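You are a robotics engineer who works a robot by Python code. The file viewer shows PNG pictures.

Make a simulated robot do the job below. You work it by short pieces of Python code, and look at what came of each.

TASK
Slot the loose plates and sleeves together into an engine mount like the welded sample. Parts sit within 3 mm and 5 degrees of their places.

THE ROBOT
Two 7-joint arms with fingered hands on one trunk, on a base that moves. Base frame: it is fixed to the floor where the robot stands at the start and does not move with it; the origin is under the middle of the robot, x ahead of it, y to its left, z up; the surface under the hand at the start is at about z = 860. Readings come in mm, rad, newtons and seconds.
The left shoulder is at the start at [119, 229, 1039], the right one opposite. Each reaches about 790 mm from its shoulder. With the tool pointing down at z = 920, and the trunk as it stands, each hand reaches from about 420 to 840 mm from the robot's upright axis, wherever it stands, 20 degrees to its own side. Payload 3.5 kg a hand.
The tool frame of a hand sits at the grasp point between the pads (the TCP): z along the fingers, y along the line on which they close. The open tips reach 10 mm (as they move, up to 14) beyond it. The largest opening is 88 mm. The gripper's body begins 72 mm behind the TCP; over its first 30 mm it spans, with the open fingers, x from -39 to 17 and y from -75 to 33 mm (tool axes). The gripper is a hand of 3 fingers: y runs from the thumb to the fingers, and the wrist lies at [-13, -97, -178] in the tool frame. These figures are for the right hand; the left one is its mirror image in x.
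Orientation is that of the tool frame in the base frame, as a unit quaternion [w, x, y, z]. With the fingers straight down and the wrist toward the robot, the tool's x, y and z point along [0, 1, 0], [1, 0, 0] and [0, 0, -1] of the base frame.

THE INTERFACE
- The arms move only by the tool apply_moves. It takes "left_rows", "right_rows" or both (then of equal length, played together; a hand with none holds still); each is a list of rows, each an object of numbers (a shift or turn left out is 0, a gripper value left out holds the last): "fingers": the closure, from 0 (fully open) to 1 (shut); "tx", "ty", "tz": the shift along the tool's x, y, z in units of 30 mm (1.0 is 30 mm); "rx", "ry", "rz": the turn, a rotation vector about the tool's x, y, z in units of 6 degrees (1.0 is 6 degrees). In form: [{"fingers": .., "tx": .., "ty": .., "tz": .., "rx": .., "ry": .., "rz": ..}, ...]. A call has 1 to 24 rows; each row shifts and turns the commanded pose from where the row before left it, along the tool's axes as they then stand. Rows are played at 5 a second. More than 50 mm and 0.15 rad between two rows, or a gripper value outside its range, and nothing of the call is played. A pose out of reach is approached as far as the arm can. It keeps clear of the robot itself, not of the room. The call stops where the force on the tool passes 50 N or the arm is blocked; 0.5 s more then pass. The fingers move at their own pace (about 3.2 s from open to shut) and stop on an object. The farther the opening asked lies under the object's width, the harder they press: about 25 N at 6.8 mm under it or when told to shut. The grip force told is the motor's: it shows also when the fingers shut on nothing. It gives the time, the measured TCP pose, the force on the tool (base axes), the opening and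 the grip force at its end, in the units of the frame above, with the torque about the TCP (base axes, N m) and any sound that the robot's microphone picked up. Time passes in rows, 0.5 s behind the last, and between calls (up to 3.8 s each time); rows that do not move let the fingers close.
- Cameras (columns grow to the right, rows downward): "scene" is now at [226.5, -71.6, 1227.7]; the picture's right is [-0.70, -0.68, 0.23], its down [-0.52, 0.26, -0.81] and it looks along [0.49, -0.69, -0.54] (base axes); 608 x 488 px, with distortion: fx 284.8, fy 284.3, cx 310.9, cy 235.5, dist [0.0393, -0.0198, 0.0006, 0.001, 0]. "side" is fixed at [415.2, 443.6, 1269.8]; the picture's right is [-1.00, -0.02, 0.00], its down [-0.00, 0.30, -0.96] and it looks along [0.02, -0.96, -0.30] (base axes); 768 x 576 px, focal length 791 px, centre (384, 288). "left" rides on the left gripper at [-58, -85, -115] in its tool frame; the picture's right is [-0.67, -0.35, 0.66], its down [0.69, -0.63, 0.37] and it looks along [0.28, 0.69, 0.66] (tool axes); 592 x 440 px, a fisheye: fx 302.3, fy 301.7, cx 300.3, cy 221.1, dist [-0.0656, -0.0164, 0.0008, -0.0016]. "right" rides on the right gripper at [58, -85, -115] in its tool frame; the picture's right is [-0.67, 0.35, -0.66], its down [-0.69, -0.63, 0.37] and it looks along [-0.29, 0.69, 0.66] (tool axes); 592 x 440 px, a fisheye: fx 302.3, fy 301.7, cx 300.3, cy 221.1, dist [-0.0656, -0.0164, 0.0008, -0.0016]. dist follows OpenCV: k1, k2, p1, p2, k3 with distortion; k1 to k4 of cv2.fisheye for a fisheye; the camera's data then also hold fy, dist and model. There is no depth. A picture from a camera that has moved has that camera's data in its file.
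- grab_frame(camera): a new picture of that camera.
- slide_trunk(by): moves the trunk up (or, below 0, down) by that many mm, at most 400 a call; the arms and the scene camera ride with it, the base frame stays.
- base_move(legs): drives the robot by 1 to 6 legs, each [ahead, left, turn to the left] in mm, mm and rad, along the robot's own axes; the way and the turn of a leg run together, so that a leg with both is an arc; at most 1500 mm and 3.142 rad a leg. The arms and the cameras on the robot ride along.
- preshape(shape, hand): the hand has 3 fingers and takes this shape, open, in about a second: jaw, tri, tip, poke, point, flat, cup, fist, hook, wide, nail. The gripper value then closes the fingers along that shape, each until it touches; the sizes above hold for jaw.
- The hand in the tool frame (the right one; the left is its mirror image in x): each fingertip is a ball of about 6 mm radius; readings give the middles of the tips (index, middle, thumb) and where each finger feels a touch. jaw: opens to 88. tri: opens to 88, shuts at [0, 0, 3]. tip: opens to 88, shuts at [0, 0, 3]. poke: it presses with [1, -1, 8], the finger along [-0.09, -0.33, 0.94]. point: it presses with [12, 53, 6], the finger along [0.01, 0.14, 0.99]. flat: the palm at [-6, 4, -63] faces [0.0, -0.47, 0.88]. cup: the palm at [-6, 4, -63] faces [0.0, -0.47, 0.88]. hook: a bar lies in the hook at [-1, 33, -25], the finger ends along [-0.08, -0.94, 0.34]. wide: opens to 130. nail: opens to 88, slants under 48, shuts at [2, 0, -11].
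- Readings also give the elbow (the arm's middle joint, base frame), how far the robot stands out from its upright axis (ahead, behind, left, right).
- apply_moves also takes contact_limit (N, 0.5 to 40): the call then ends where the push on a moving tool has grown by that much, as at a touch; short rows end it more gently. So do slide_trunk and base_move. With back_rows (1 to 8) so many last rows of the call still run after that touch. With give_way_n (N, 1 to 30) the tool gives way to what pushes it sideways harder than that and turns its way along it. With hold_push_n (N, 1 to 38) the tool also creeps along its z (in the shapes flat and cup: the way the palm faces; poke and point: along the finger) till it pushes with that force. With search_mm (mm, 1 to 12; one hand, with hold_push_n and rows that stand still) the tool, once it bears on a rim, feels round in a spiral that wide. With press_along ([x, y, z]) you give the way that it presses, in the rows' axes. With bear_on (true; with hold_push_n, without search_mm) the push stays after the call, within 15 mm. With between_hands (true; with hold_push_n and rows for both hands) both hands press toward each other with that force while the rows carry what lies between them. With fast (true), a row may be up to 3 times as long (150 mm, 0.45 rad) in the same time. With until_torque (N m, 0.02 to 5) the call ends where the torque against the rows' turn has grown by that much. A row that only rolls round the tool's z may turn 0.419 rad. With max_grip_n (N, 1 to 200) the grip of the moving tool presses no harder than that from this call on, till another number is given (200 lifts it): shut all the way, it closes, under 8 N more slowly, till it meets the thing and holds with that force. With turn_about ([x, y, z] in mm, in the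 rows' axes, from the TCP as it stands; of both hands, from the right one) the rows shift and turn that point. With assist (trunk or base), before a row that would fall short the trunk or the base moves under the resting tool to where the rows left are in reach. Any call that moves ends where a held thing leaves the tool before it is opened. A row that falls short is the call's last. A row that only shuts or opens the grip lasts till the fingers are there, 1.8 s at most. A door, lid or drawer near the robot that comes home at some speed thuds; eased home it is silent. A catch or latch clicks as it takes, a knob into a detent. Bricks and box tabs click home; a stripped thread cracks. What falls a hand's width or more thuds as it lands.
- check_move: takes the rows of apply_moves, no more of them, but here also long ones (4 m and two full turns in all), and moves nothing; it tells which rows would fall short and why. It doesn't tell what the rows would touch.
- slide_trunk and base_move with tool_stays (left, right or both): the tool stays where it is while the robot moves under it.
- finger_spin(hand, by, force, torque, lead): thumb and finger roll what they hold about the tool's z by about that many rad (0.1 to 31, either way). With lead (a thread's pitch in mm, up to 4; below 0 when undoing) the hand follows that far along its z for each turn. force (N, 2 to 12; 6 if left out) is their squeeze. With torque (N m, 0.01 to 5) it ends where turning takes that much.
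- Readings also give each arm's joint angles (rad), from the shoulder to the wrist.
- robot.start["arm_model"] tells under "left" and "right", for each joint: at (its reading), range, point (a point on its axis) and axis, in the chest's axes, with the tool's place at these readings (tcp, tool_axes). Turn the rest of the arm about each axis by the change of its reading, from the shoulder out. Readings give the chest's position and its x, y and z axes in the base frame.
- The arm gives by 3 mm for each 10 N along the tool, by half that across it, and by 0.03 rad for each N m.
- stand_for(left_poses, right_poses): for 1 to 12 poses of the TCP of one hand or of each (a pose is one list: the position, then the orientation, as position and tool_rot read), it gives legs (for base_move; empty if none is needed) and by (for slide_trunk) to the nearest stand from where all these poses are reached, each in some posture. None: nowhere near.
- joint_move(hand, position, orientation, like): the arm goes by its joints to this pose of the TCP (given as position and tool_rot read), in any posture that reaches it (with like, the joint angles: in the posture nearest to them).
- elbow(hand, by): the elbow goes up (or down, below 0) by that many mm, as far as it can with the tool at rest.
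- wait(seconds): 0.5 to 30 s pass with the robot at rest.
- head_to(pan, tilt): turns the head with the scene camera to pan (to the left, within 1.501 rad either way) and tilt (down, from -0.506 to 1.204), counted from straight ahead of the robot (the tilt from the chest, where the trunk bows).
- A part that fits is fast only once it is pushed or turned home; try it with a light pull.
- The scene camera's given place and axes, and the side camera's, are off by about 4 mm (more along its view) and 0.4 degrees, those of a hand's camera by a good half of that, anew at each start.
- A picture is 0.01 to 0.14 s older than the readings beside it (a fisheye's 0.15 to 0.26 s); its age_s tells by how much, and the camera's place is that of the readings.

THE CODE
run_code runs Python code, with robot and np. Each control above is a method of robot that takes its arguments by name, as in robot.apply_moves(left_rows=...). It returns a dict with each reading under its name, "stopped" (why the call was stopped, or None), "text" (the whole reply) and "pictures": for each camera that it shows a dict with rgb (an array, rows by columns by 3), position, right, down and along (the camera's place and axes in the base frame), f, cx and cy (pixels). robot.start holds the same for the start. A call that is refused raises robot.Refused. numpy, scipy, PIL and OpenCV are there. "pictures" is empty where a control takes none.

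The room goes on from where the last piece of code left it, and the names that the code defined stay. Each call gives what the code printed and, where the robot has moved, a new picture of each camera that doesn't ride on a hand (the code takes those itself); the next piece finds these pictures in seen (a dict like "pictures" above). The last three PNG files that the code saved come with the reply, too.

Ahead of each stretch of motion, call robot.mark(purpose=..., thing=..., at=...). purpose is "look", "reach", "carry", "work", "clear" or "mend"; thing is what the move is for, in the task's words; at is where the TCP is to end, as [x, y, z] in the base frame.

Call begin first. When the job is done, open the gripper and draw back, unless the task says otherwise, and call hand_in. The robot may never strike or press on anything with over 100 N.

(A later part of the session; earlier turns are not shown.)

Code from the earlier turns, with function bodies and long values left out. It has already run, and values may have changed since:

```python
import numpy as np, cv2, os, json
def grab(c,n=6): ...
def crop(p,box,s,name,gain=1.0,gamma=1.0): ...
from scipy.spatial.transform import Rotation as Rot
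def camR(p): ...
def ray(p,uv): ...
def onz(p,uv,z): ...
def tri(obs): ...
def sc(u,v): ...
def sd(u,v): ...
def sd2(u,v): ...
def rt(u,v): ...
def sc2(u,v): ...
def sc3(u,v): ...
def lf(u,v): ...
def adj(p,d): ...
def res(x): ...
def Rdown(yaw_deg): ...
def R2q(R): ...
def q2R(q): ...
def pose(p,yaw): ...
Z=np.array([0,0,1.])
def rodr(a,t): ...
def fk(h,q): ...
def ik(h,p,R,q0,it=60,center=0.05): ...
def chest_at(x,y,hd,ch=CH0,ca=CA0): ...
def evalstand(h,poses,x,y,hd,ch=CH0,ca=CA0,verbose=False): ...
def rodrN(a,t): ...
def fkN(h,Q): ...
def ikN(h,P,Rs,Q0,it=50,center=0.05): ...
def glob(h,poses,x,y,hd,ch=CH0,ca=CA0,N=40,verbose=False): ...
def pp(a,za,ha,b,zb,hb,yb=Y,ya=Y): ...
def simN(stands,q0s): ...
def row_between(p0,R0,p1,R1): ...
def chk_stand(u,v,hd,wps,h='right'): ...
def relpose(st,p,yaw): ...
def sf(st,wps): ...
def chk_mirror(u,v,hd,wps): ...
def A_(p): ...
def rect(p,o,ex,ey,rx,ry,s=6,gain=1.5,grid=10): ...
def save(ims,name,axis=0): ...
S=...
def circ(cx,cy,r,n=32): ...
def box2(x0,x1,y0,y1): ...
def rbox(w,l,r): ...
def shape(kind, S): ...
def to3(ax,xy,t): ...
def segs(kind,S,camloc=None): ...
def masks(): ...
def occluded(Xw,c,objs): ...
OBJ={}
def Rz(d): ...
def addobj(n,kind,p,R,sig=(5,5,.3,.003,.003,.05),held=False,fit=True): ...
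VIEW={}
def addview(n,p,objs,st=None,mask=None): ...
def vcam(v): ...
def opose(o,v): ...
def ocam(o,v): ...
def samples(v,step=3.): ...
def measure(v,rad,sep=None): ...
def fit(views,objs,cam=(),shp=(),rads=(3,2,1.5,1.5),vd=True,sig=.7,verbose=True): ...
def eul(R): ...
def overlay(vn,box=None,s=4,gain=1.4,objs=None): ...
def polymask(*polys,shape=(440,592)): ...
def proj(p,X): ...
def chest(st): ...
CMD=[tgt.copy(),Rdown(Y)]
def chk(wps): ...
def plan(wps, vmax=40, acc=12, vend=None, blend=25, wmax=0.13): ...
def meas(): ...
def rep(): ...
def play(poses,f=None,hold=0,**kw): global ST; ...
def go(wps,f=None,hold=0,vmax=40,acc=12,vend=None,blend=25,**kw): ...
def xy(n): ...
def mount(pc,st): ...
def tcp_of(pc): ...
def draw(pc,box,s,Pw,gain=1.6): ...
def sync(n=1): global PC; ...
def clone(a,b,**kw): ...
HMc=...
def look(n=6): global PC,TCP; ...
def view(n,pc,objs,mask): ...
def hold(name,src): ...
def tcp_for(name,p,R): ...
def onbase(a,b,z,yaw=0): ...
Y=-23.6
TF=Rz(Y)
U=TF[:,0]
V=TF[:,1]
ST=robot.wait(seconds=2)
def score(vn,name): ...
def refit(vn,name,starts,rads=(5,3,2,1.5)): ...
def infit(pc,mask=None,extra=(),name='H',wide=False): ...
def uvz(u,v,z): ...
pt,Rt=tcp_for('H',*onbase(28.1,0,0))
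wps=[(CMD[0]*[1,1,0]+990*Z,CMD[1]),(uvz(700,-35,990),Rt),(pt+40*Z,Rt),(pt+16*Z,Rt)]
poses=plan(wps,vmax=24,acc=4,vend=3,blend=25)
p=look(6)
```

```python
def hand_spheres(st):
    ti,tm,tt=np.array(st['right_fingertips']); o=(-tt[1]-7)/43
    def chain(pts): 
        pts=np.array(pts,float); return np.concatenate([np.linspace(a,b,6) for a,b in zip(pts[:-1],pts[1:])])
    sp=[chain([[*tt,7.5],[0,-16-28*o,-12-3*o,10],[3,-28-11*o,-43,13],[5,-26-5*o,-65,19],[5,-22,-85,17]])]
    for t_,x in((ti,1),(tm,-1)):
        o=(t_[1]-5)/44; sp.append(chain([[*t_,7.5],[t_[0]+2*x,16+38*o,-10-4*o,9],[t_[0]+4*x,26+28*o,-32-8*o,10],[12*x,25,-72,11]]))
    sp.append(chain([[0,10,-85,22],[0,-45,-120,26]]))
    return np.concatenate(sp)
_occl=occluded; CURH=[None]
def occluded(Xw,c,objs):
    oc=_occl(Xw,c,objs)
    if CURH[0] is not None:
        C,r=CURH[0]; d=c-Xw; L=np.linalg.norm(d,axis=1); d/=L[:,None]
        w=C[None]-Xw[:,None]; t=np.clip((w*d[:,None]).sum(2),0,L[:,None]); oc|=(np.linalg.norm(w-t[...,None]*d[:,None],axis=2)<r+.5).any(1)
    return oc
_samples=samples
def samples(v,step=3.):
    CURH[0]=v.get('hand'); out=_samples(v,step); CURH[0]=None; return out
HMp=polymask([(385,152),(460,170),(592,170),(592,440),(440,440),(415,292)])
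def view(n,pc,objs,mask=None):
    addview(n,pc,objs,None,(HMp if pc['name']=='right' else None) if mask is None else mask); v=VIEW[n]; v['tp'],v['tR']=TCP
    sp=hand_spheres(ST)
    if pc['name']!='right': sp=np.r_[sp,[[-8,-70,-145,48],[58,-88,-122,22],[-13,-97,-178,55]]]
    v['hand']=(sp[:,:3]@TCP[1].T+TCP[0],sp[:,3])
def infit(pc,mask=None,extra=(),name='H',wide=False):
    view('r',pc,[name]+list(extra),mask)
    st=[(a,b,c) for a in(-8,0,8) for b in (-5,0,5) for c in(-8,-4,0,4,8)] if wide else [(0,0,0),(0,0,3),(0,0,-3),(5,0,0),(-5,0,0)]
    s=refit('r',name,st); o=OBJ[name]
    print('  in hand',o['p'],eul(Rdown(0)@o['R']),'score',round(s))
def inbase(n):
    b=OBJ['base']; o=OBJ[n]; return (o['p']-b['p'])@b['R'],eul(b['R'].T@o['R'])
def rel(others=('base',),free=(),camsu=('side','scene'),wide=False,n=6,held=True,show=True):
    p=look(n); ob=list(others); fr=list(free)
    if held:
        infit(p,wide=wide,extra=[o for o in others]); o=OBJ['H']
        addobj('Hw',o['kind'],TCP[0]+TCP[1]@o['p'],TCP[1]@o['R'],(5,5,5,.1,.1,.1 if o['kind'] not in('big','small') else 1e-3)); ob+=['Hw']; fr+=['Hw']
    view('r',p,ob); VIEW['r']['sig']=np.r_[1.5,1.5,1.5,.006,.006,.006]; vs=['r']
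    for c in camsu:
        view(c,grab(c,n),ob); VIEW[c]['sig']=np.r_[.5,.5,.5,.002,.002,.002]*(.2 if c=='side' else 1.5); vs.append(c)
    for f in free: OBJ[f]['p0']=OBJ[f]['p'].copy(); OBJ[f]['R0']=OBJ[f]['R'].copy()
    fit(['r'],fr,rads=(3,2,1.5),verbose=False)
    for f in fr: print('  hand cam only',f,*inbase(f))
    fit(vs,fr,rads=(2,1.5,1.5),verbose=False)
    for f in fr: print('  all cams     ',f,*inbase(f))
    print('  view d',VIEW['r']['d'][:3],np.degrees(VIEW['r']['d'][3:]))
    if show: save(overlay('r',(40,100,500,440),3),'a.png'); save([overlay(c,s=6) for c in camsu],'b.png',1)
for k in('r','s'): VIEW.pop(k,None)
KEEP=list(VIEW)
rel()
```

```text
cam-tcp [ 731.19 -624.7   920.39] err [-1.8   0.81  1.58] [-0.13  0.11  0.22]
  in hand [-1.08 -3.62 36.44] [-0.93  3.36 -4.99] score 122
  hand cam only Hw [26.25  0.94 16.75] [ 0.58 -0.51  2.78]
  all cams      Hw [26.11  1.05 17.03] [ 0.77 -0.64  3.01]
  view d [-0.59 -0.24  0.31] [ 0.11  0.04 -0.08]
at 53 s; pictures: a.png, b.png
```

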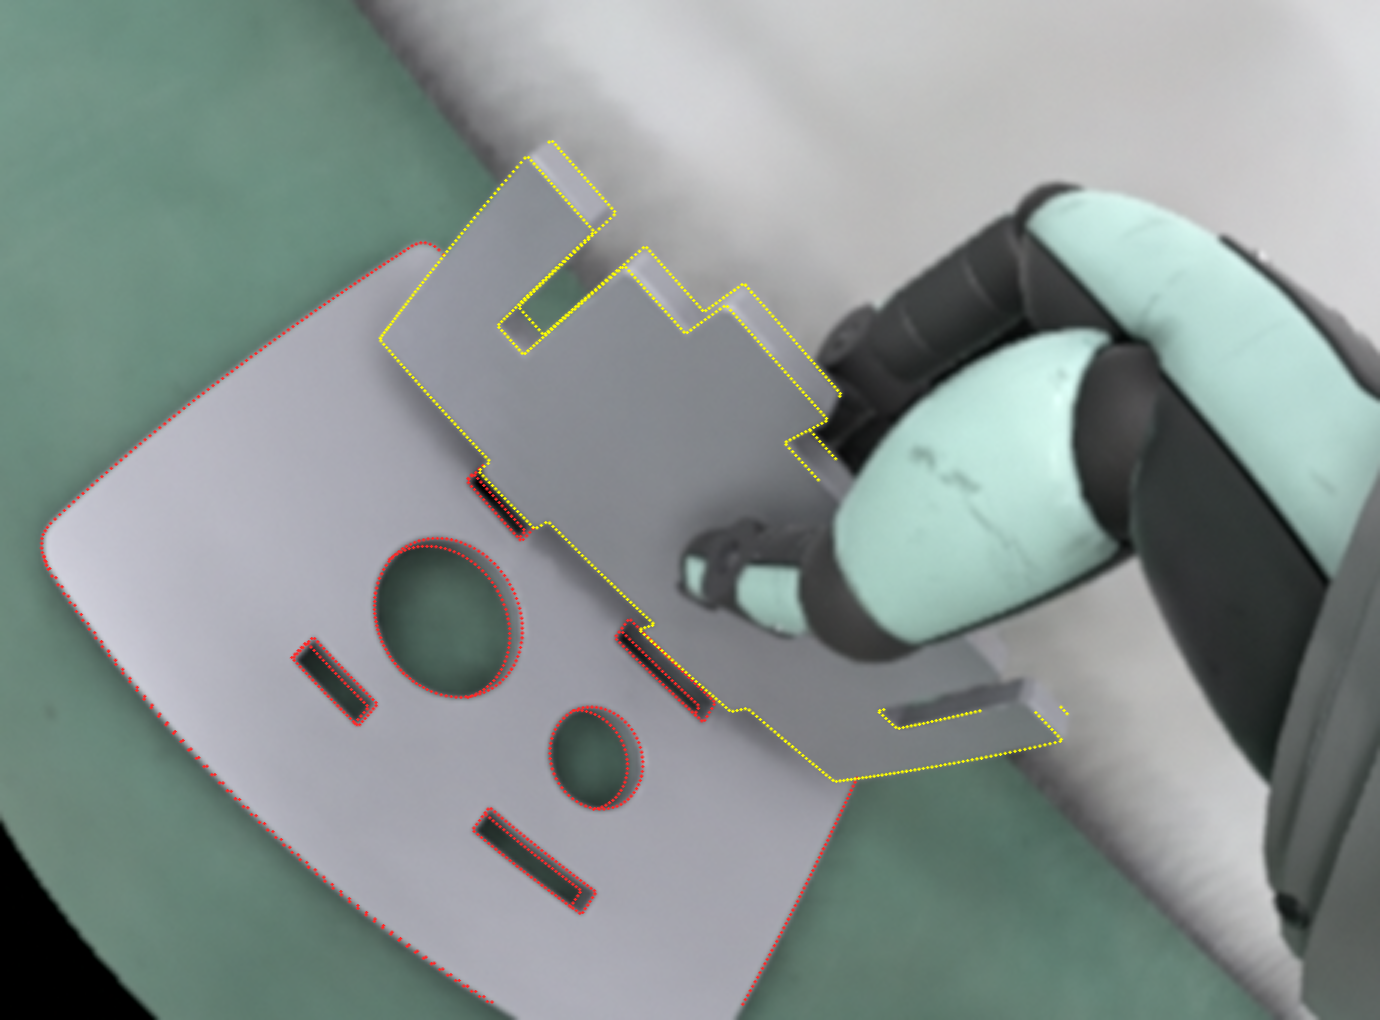

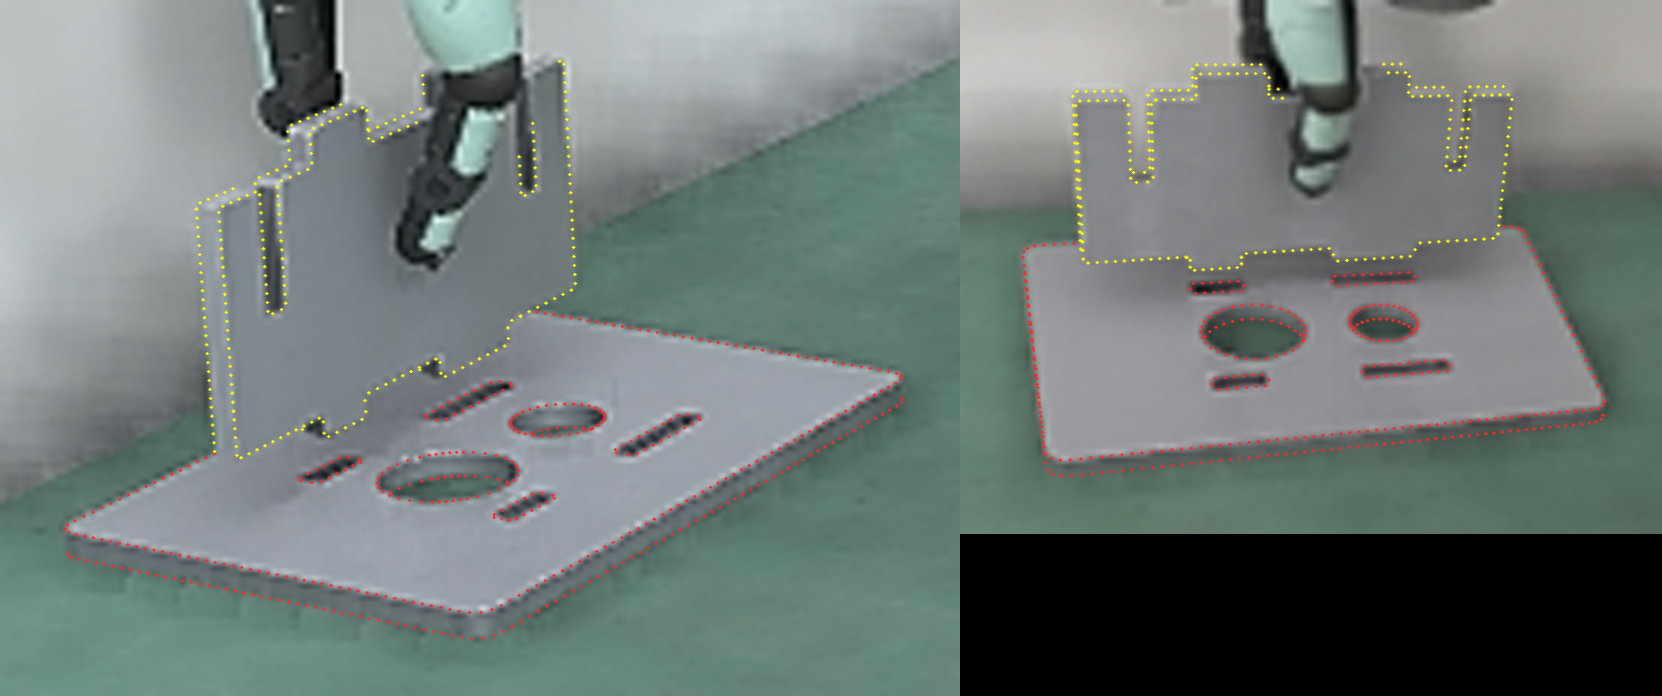

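```python
def servo_pose(a,b,z,yaw=0,tilt=None,rot=True):
    o=OBJ['Hw']; bb=OBJ['base']; pt=bb['p']+bb['R']@np.array([a,b,z],float); Rt=bb['R']@Rz(yaw)
    if tilt is not None: Rt=Rot.from_rotvec(bb['R']@np.radians(tilt)).as_matrix()@Rt
    dR=Rt@o['R'].T if rot else np.eye(3)
    return CMD[0]+(pt+dR@(TCP[0]-o['p'])-TCP[0]),dR@CMD[1]
go([servo_pose(28.05,0,8.2)],vmax=6,acc=2,vend=1.5,hold=3)
rel()
```

```text
t 54.5 stop None | pos [ 734.9 -628.1  909.9] err(u,v,z) [ 0.61 -0.21 -0.05] rot [0.07 0.12 0.15] F [-0.28 -1.1  -4.2 ] T [-0.01  0.04  0.  ] gap 0.4 8.0
    right_mean force: [0.37, -0.12, -3.87] | right_fingertips: [[3.9, 4.4, 2.6], [-9.7, 3.1, 3.3], [-0.7, -9.6, 1.7]] | right_touch: [[4.8, 1.3, 3.6], [-10.4, 0.4, 2.2], [-1.0, -5.5, 2.8]] | right_joint angles: [1.775, 1.281, -1.286, 1.438, 1.566, -1.335, 1.302] | right_elbow: [357.0, -712.8, 1067.2] | right joints allow a turn about the tool's z of: [1.571, -1.396]
  cam-tcp [ 733.84 -627.83  910.46] err [-0.47 -0.39  0.51] [0.03 0.15 0.1 ]
  in hand [-0.91 -3.63 36.29] [-0.62  3.19 -4.72] score 123
  hand cam only Hw [28.54 -0.37  8.38] [ 0.25 -0.02  0.04]
  all cams      Hw [28.5  -0.34  8.45] [ 0.28 -0.05  0.08]
  view d [-0.47 -0.8  -1.31] [ 0.11  0.05 -0.02]
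at 55 s; pictures: scene, side, a.png, b.png
```

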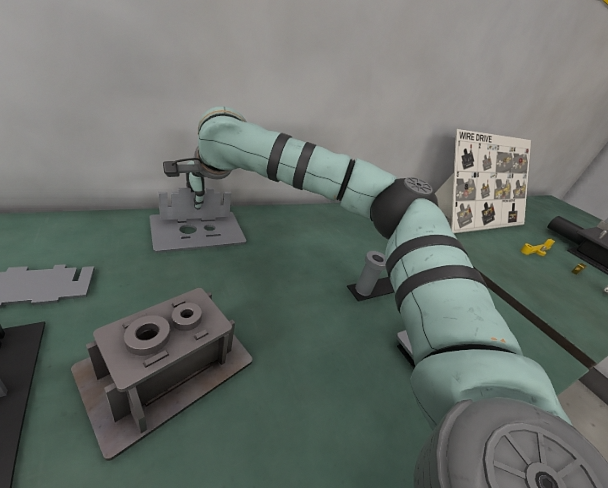

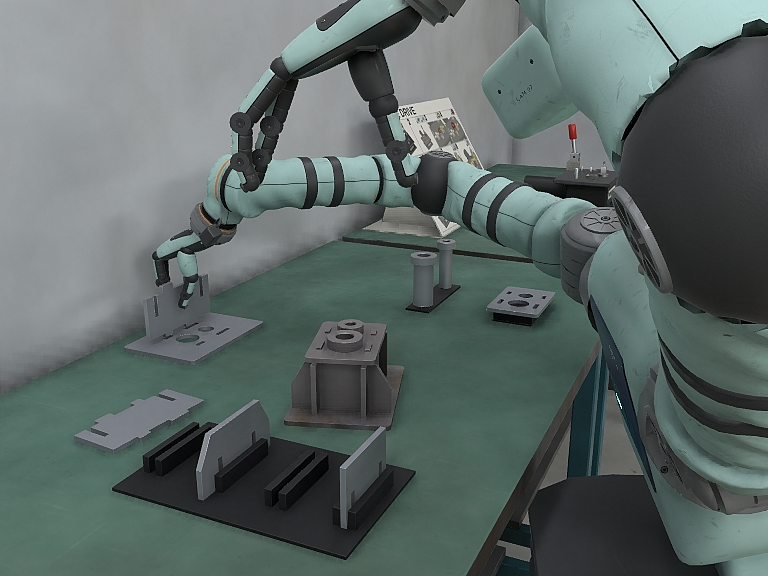

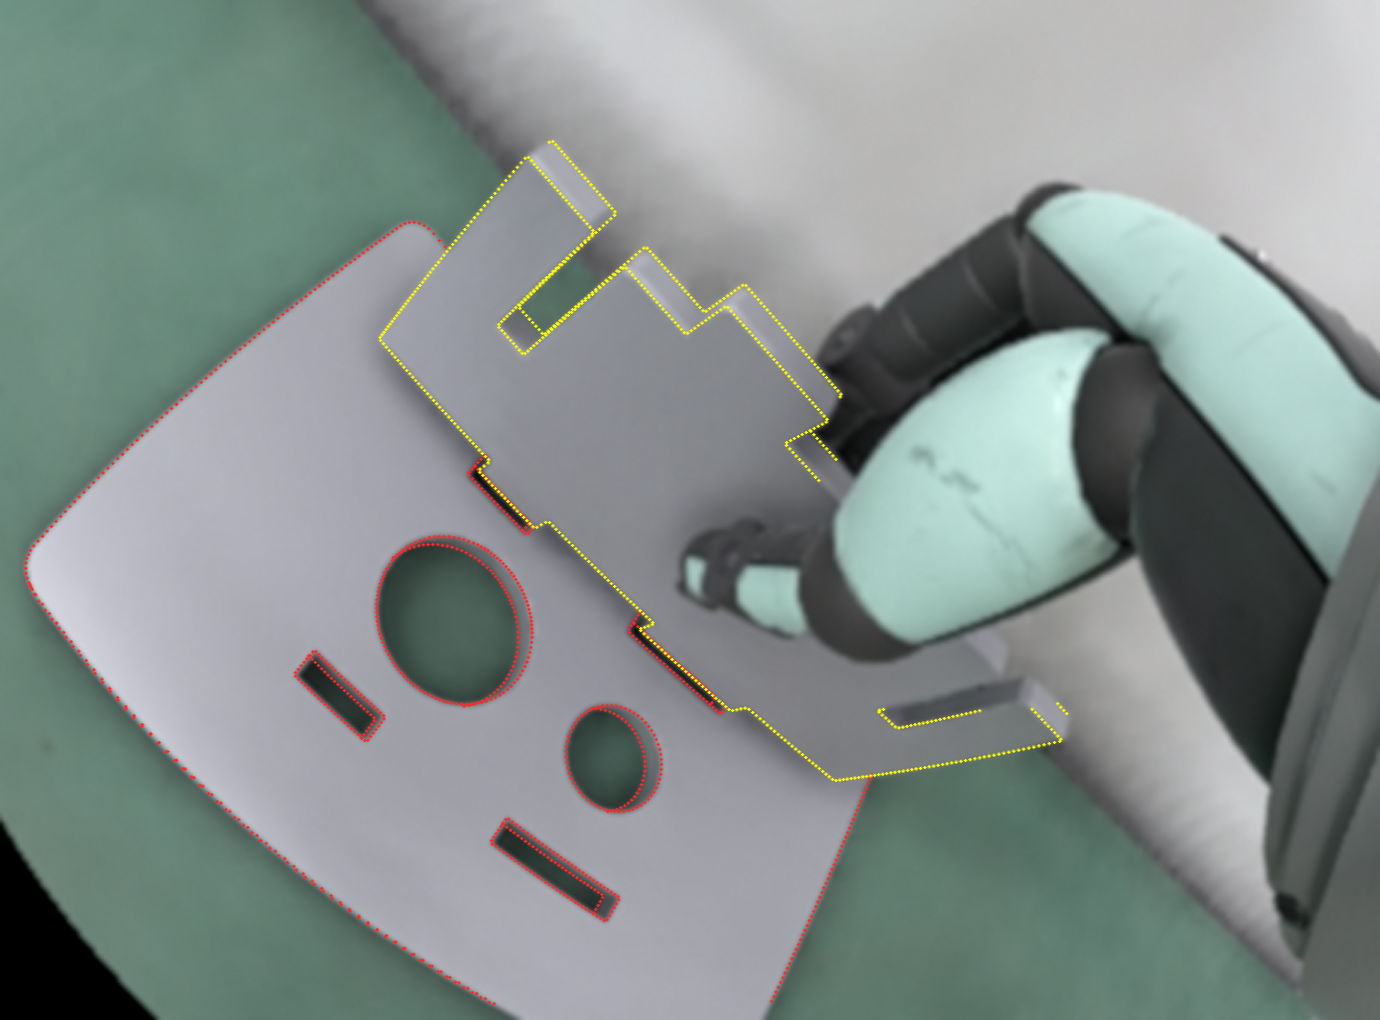

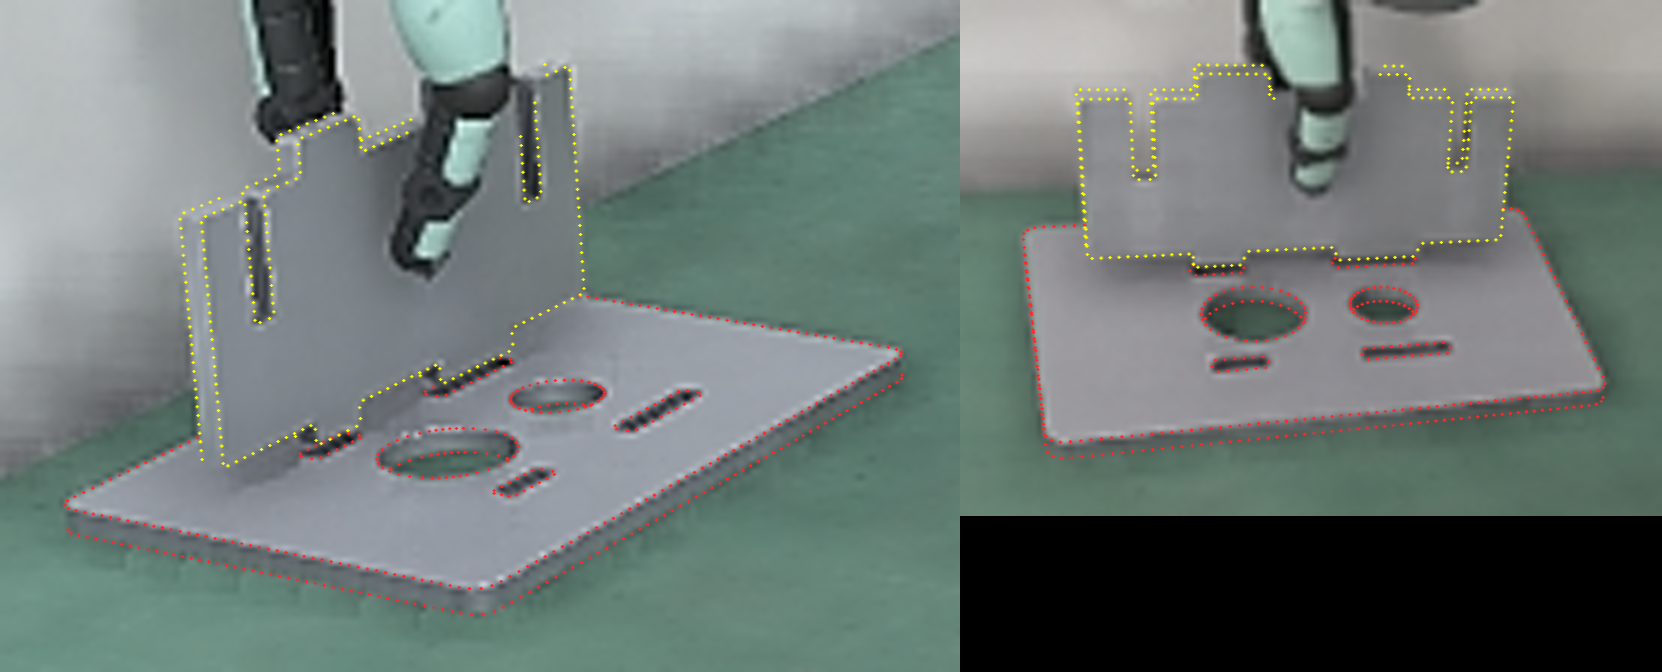

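```python
play([servo_pose(28.05,0,z) for z in (8,7.2,6.2,5.2,4.2,3.4)],hold=2)
rel()
```

```text
t 56.2 stop None | pos [ 734.8 -625.8  904.9] err(u,v,z) [ 0.02  1.35 -0.  ] rot [0.35 0.08 0.22] F [-1.03  0.86 -5.2 ] T [-0.01  0.01  0.01] gap 0.0 7.4
    right_mean force: [0.13, -0.04, -3.83] | right_fingertips: [[5.0, 5.2, 4.0], [-9.7, 3.1, 3.3], [0.2, -8.8, 2.4]] | right_touch: [[4.8, 0.7, 2.9], [-9.3, 0.1, 3.2], [-0.9, -5.1, 3.2]] | right_joint angles: [1.766, 1.278, -1.288, 1.442, 1.557, -1.326, 1.309] | right_elbow: [360.3, -716.0, 1065.9] | right joints allow a turn about the tool's z of: [1.571, -1.396]
  cam-tcp [ 734.17 -627.83  906.23] err [ 0.25 -0.76  1.33] [0.16 0.08 0.26]
  in hand [-1.42 -3.65 36.47] [-1.86  3.47 -5.24] score 123
  hand cam only Hw [28.19  0.39  3.48] [-0.98  0.4  -0.44]
  all cams      Hw [28.15  0.45  3.54] [-0.88  0.37 -0.36]
  view d [-1.21 -1.33 -1.68] [ 0.2   0.23 -0.11]
at 56 s; pictures: scene, side, a.png, b.png
```

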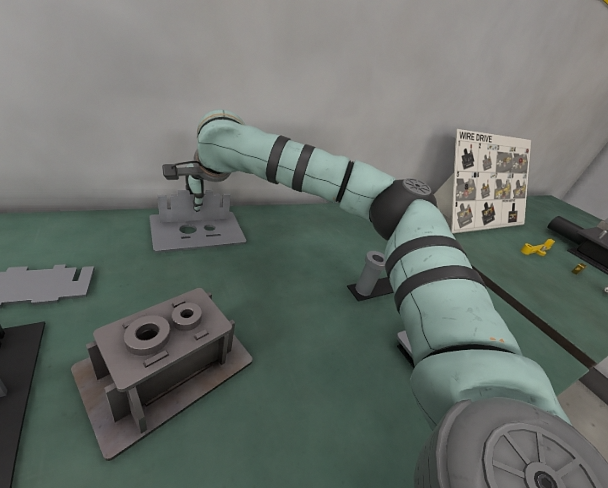

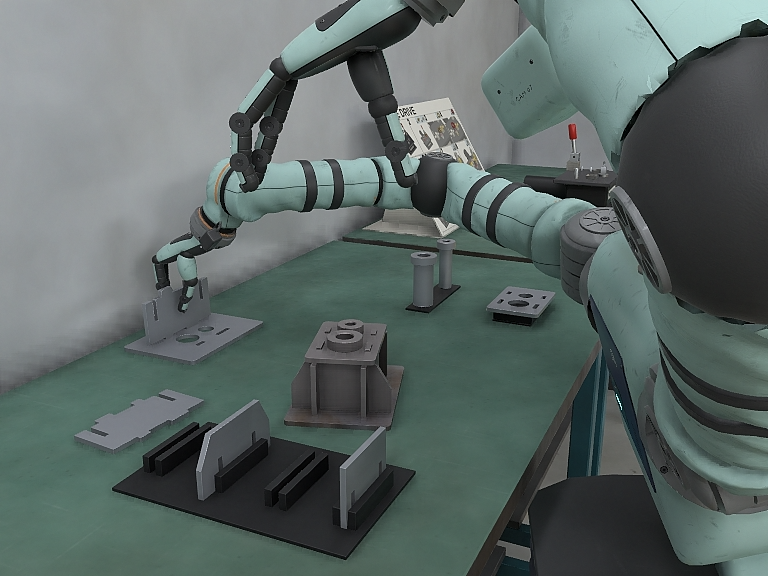

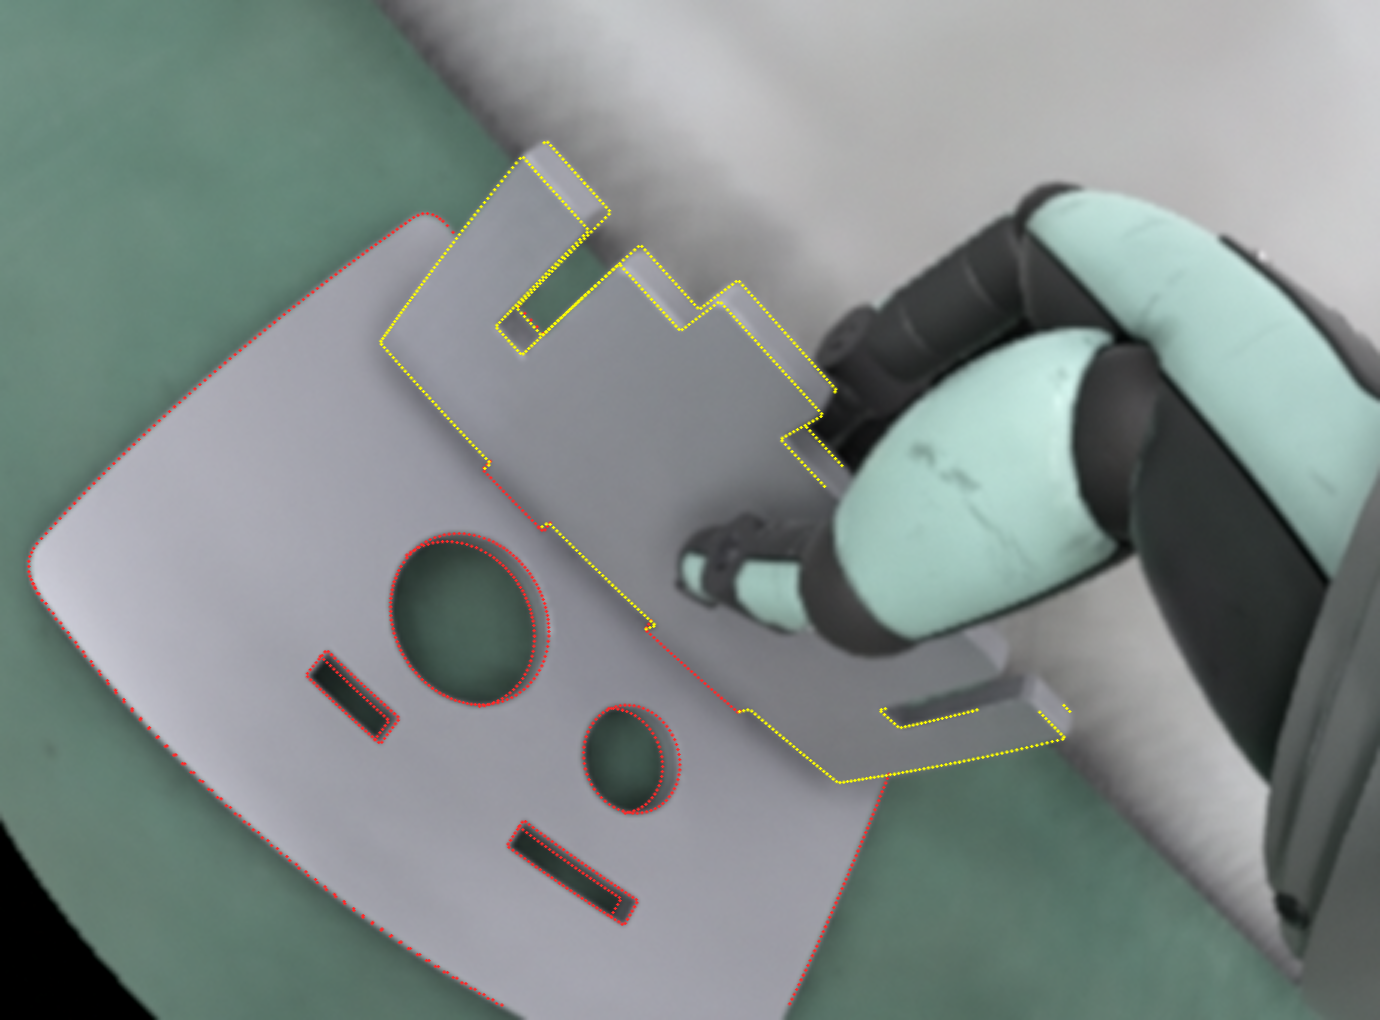

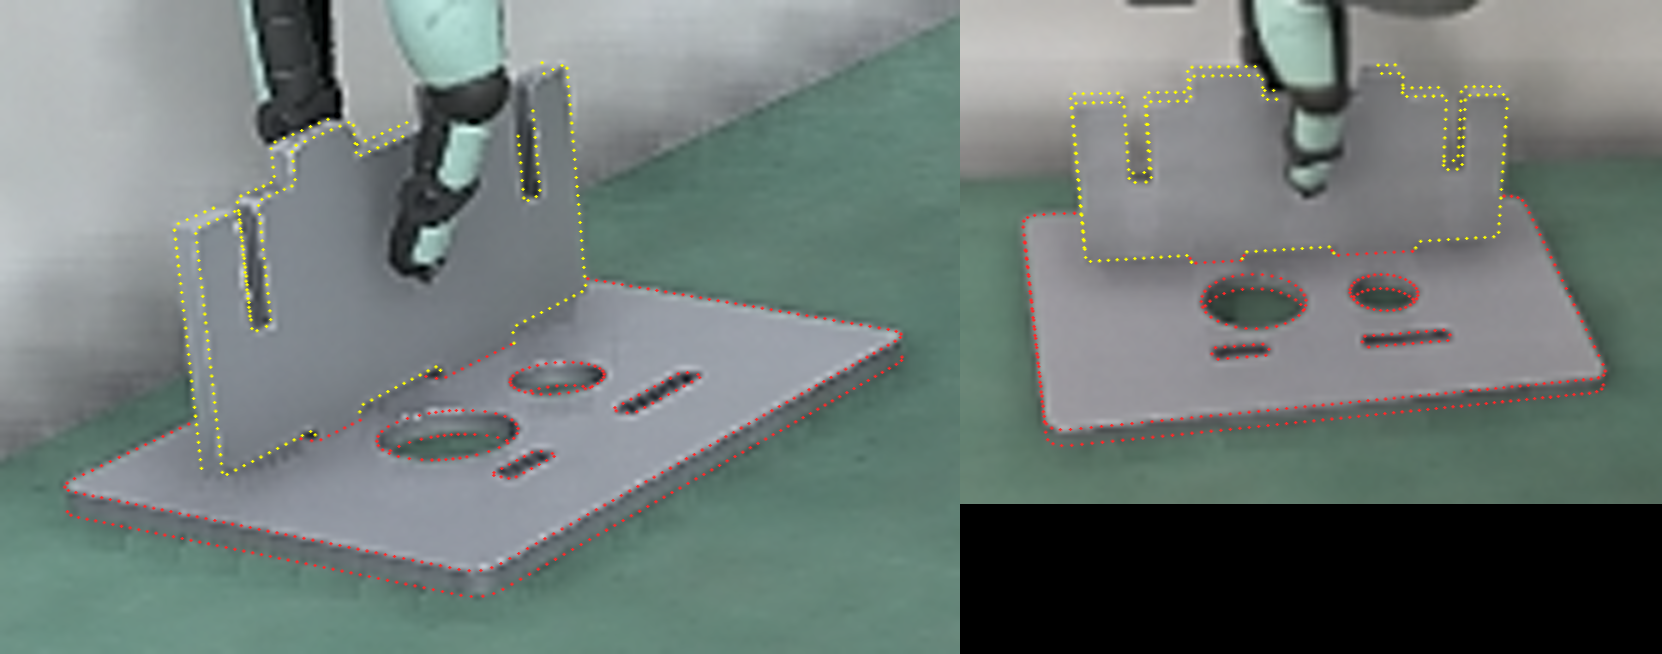

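```python
robot.mark(purpose='work',thing='side plate into the far slots',at=(CMD[0]-4*Z).tolist())
play([(CMD[0]-d*Z-.3*V-.2*U,CMD[1]) for d in (1.2,2.5,3.7,4.7,5.4)],hold=2)
rel()
```

```text
t 57.7 stop None | pos [ 733.3 -626.   902.1] err(u,v,z) [-1.08  0.87  2.6 ] rot [ 0.29 -0.02  0.16] F [ 0.01 -0.76  1.8 ] T [ 0.01 -0.01  0.01] gap 0.0 7.5
    right_mean force: [-1.21, -0.65, 1.82] | right_fingertips: [[5.0, 5.2, 4.0], [-9.7, 3.1, 3.3], [-1.1, -9.0, 2.3]] | right_touch: [[5.2, 1.3, 3.1], [-10.4, -0.4, 2.5], [-0.9, -4.4, 3.4]] | right_joint angles: [1.756, 1.278, -1.29, 1.443, 1.546, -1.318, 1.309] | right_elbow: [356.0, -712.2, 1068.8] | right joints allow a turn about the tool's z of: [1.571, -1.396]
  cam-tcp [ 733.1  -626.68  902.17] err [-0.99  0.17  2.67] [0.25 0.   0.21]
  in hand [-0.96 -2.72 35.72] [-0.78  2.29 -4.92] score 98
  hand cam only Hw [28.44 -0.01  0.37] [ 0.12 -0.99 -0.14]
  all cams      Hw [27.9   0.01  0.08] [ 0.18 -0.25 -0.11]
  view d [-0.22 -0.59 -0.8 ] [ 0.18  0.12 -0.04]
at 58 s; pictures: scene, side, a.png, b.png
```

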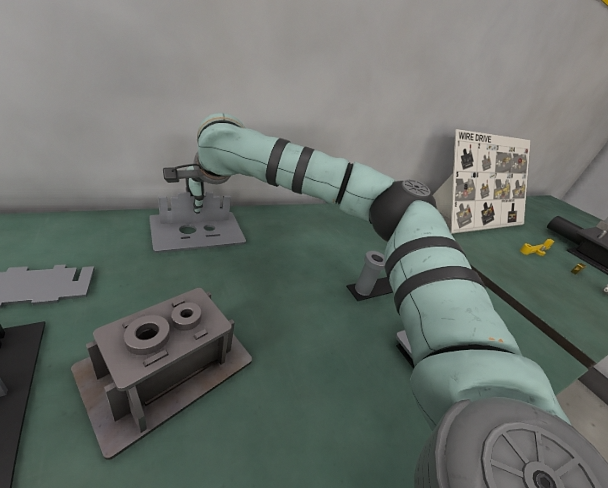

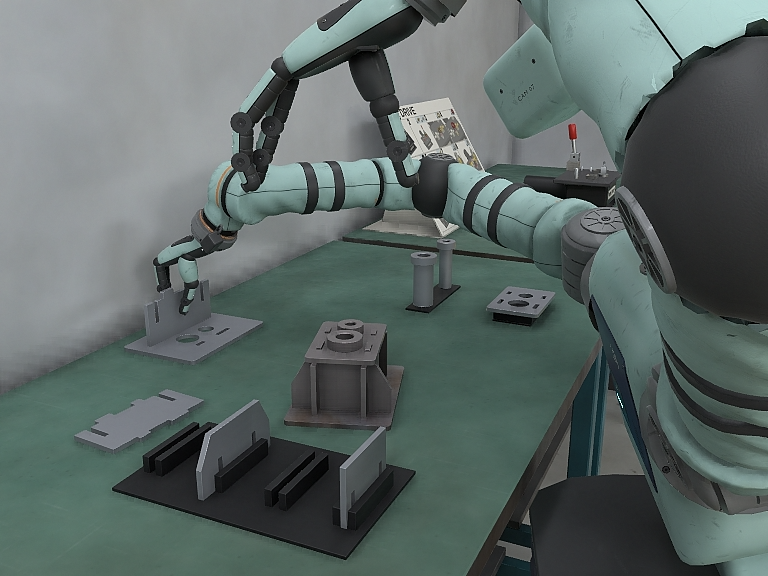

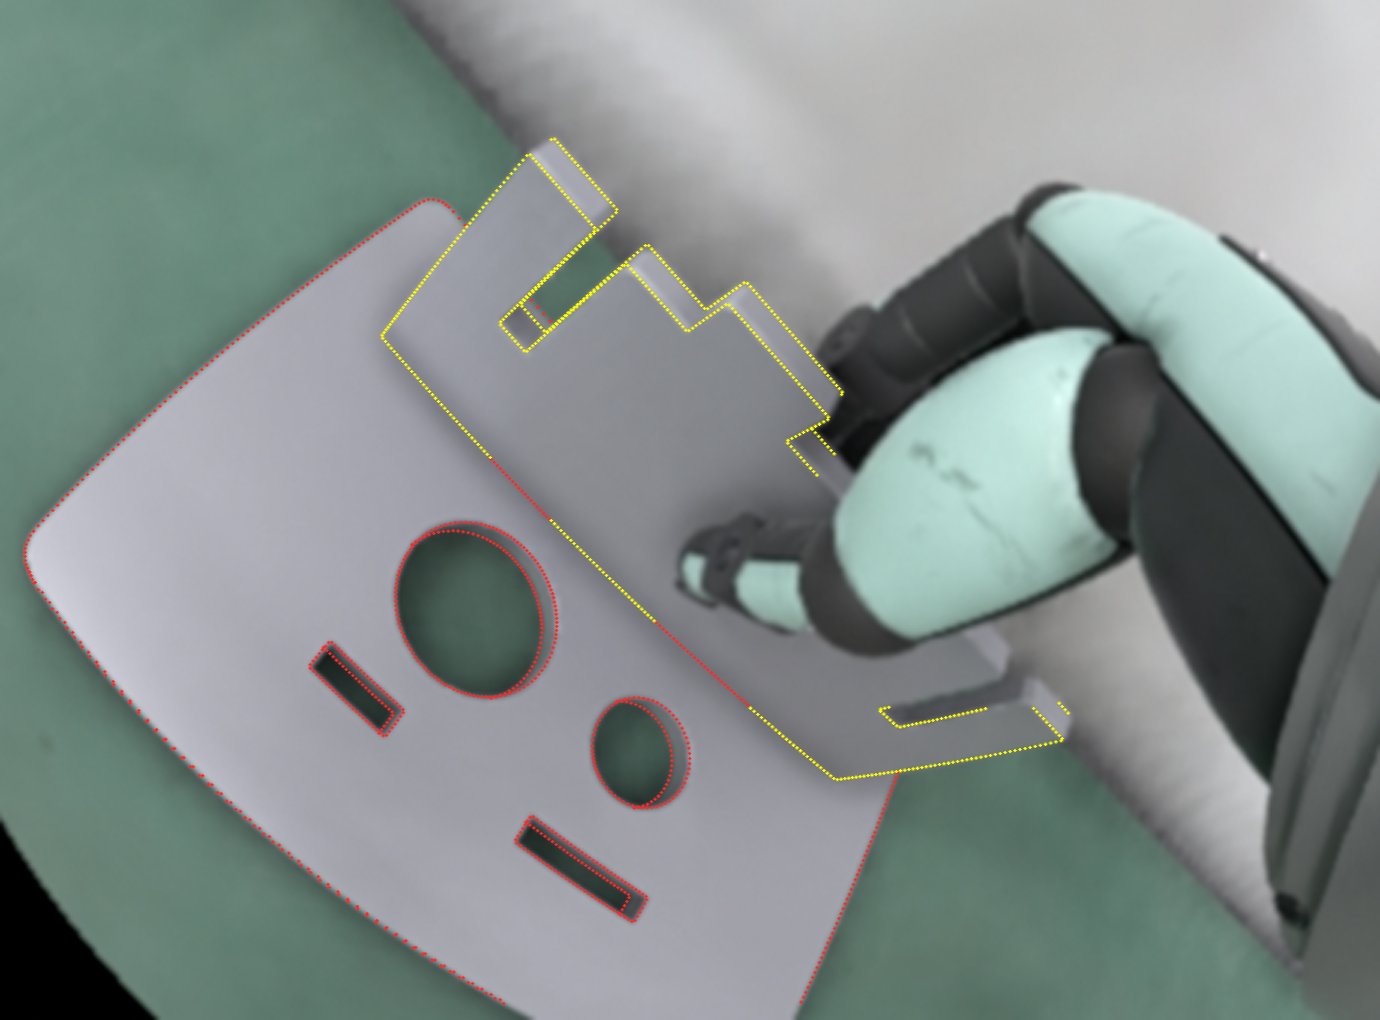

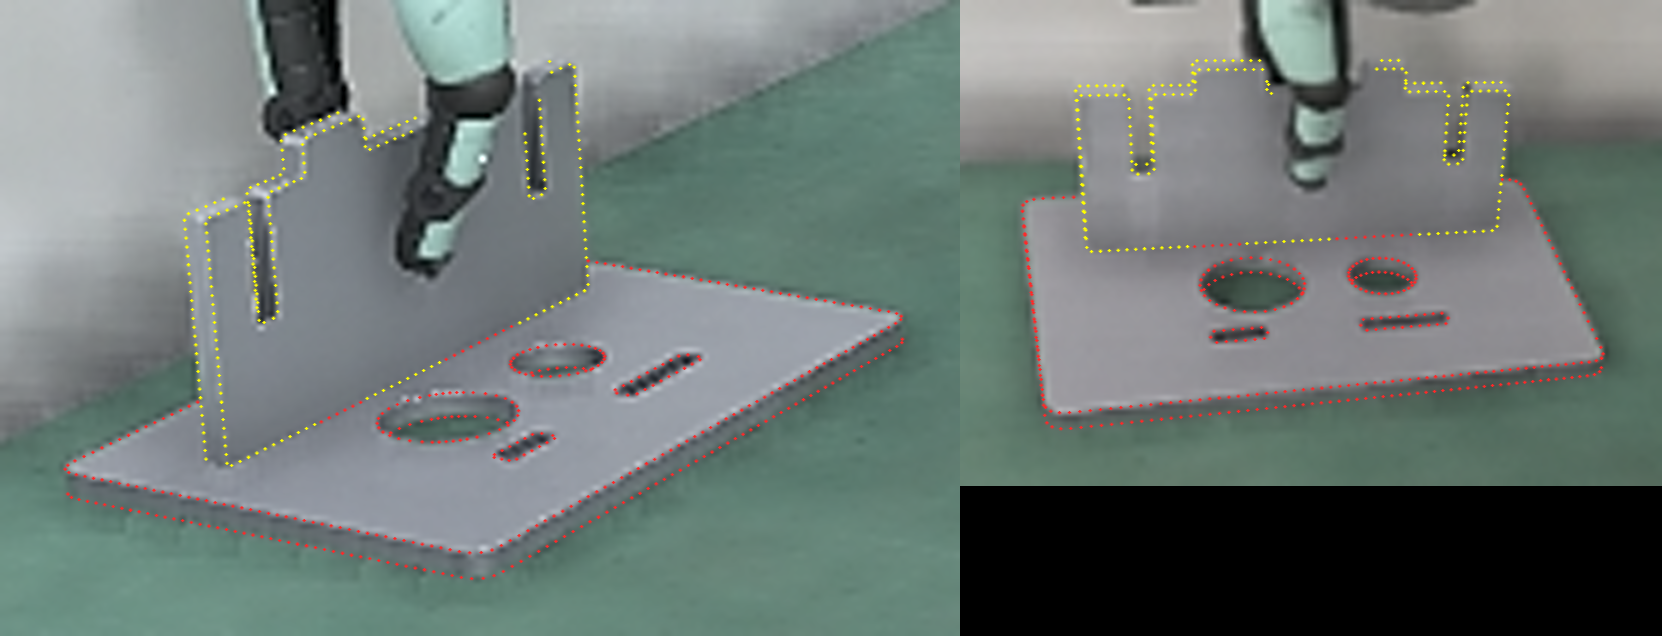

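```python
robot.mark(purpose='clear',thing='side plate in the far slots',at=(CMD[0]+55*Z).tolist())
c0=list(CMD)
poses=[(c0[0]+1.5*Z-.5*U,c0[1])]*4+[(c0[0]+d*Z-1.5*U,c0[1]) for d in (3,8,16,26,38,48,55)]
play(poses,f=0.66)
o=OBJ['Hw']; addobj('wA','wall',o['p'],o['R'],(.5,.5,.3,.02,.02,.01))
rel(others=('base','wA'),free=('wA',),held=False)
view('right7',PC,['base','wA']); view('side7',VIEW['side']['p'],['base','wA','wf','gus','plain','r1','r2','r3']); KEEP+=['right7','side7']
cl=vcam(VIEW['left5']); c6=vcam(VIEW['right6']); cs_=vcam(VIEW['side0'])
for ob in [[(cl,(380+220/4,10+627/4)),(c6,(489/2,270/2)),(cs_,(100+47/4,290+793/4)),(vcam(VIEW['right3']),(312/2,431/2))],[(cl,(380+489/4,10+497/4)),(vcam(VIEW['right1']),(258/2,154/2)),(vcam(VIEW['scene1']),(136/3,832/3))]]:
    X,e=tri(ob); print(X@TF,e)
```

```text
t 60.7 stop None | pos [ 730.9 -624.4  955.3] err(u,v,z) [-2.42  1.37  0.8 ] rot [ 0.29 -0.02  0.22] F [-0.13  0.05 -0.9 ] T [-0.01  0.01  0.01] gap 29.9 0.0
    right_fingertips: [[5.1, 21.6, 2.8], [-8.6, 21.5, 2.6], [-0.3, -22.1, 3.4]] | right_joint angles: [1.845, 1.283, -1.255, 1.408, 1.651, -1.44, 1.283] | right_elbow: [358.5, -709.9, 1086.2] | right joints allow a turn about the tool's z of: [1.571, -1.396]
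  cam-tcp [ 730.78 -625.28  955.16] err [-2.18  0.52  0.66] [0.27 0.12 0.19]
  hand cam only wA [27.85  0.01  0.14] [ 0.07 -0.11 -0.25]
  all cams      wA [27.65  0.09  0.07] [ 0.24  0.08 -0.12]
  view d [-0.37 -0.79 -0.59] [ 0.05  0.05 -0.02]
[715.55  79.72 862.34] [0.6, 0.2, 0.3, 0.1]
[714.6  -74.76 892.36] [20.4, 18.2, 34.0]
at 61 s; pictures: scene, side, a.png, b.png
```

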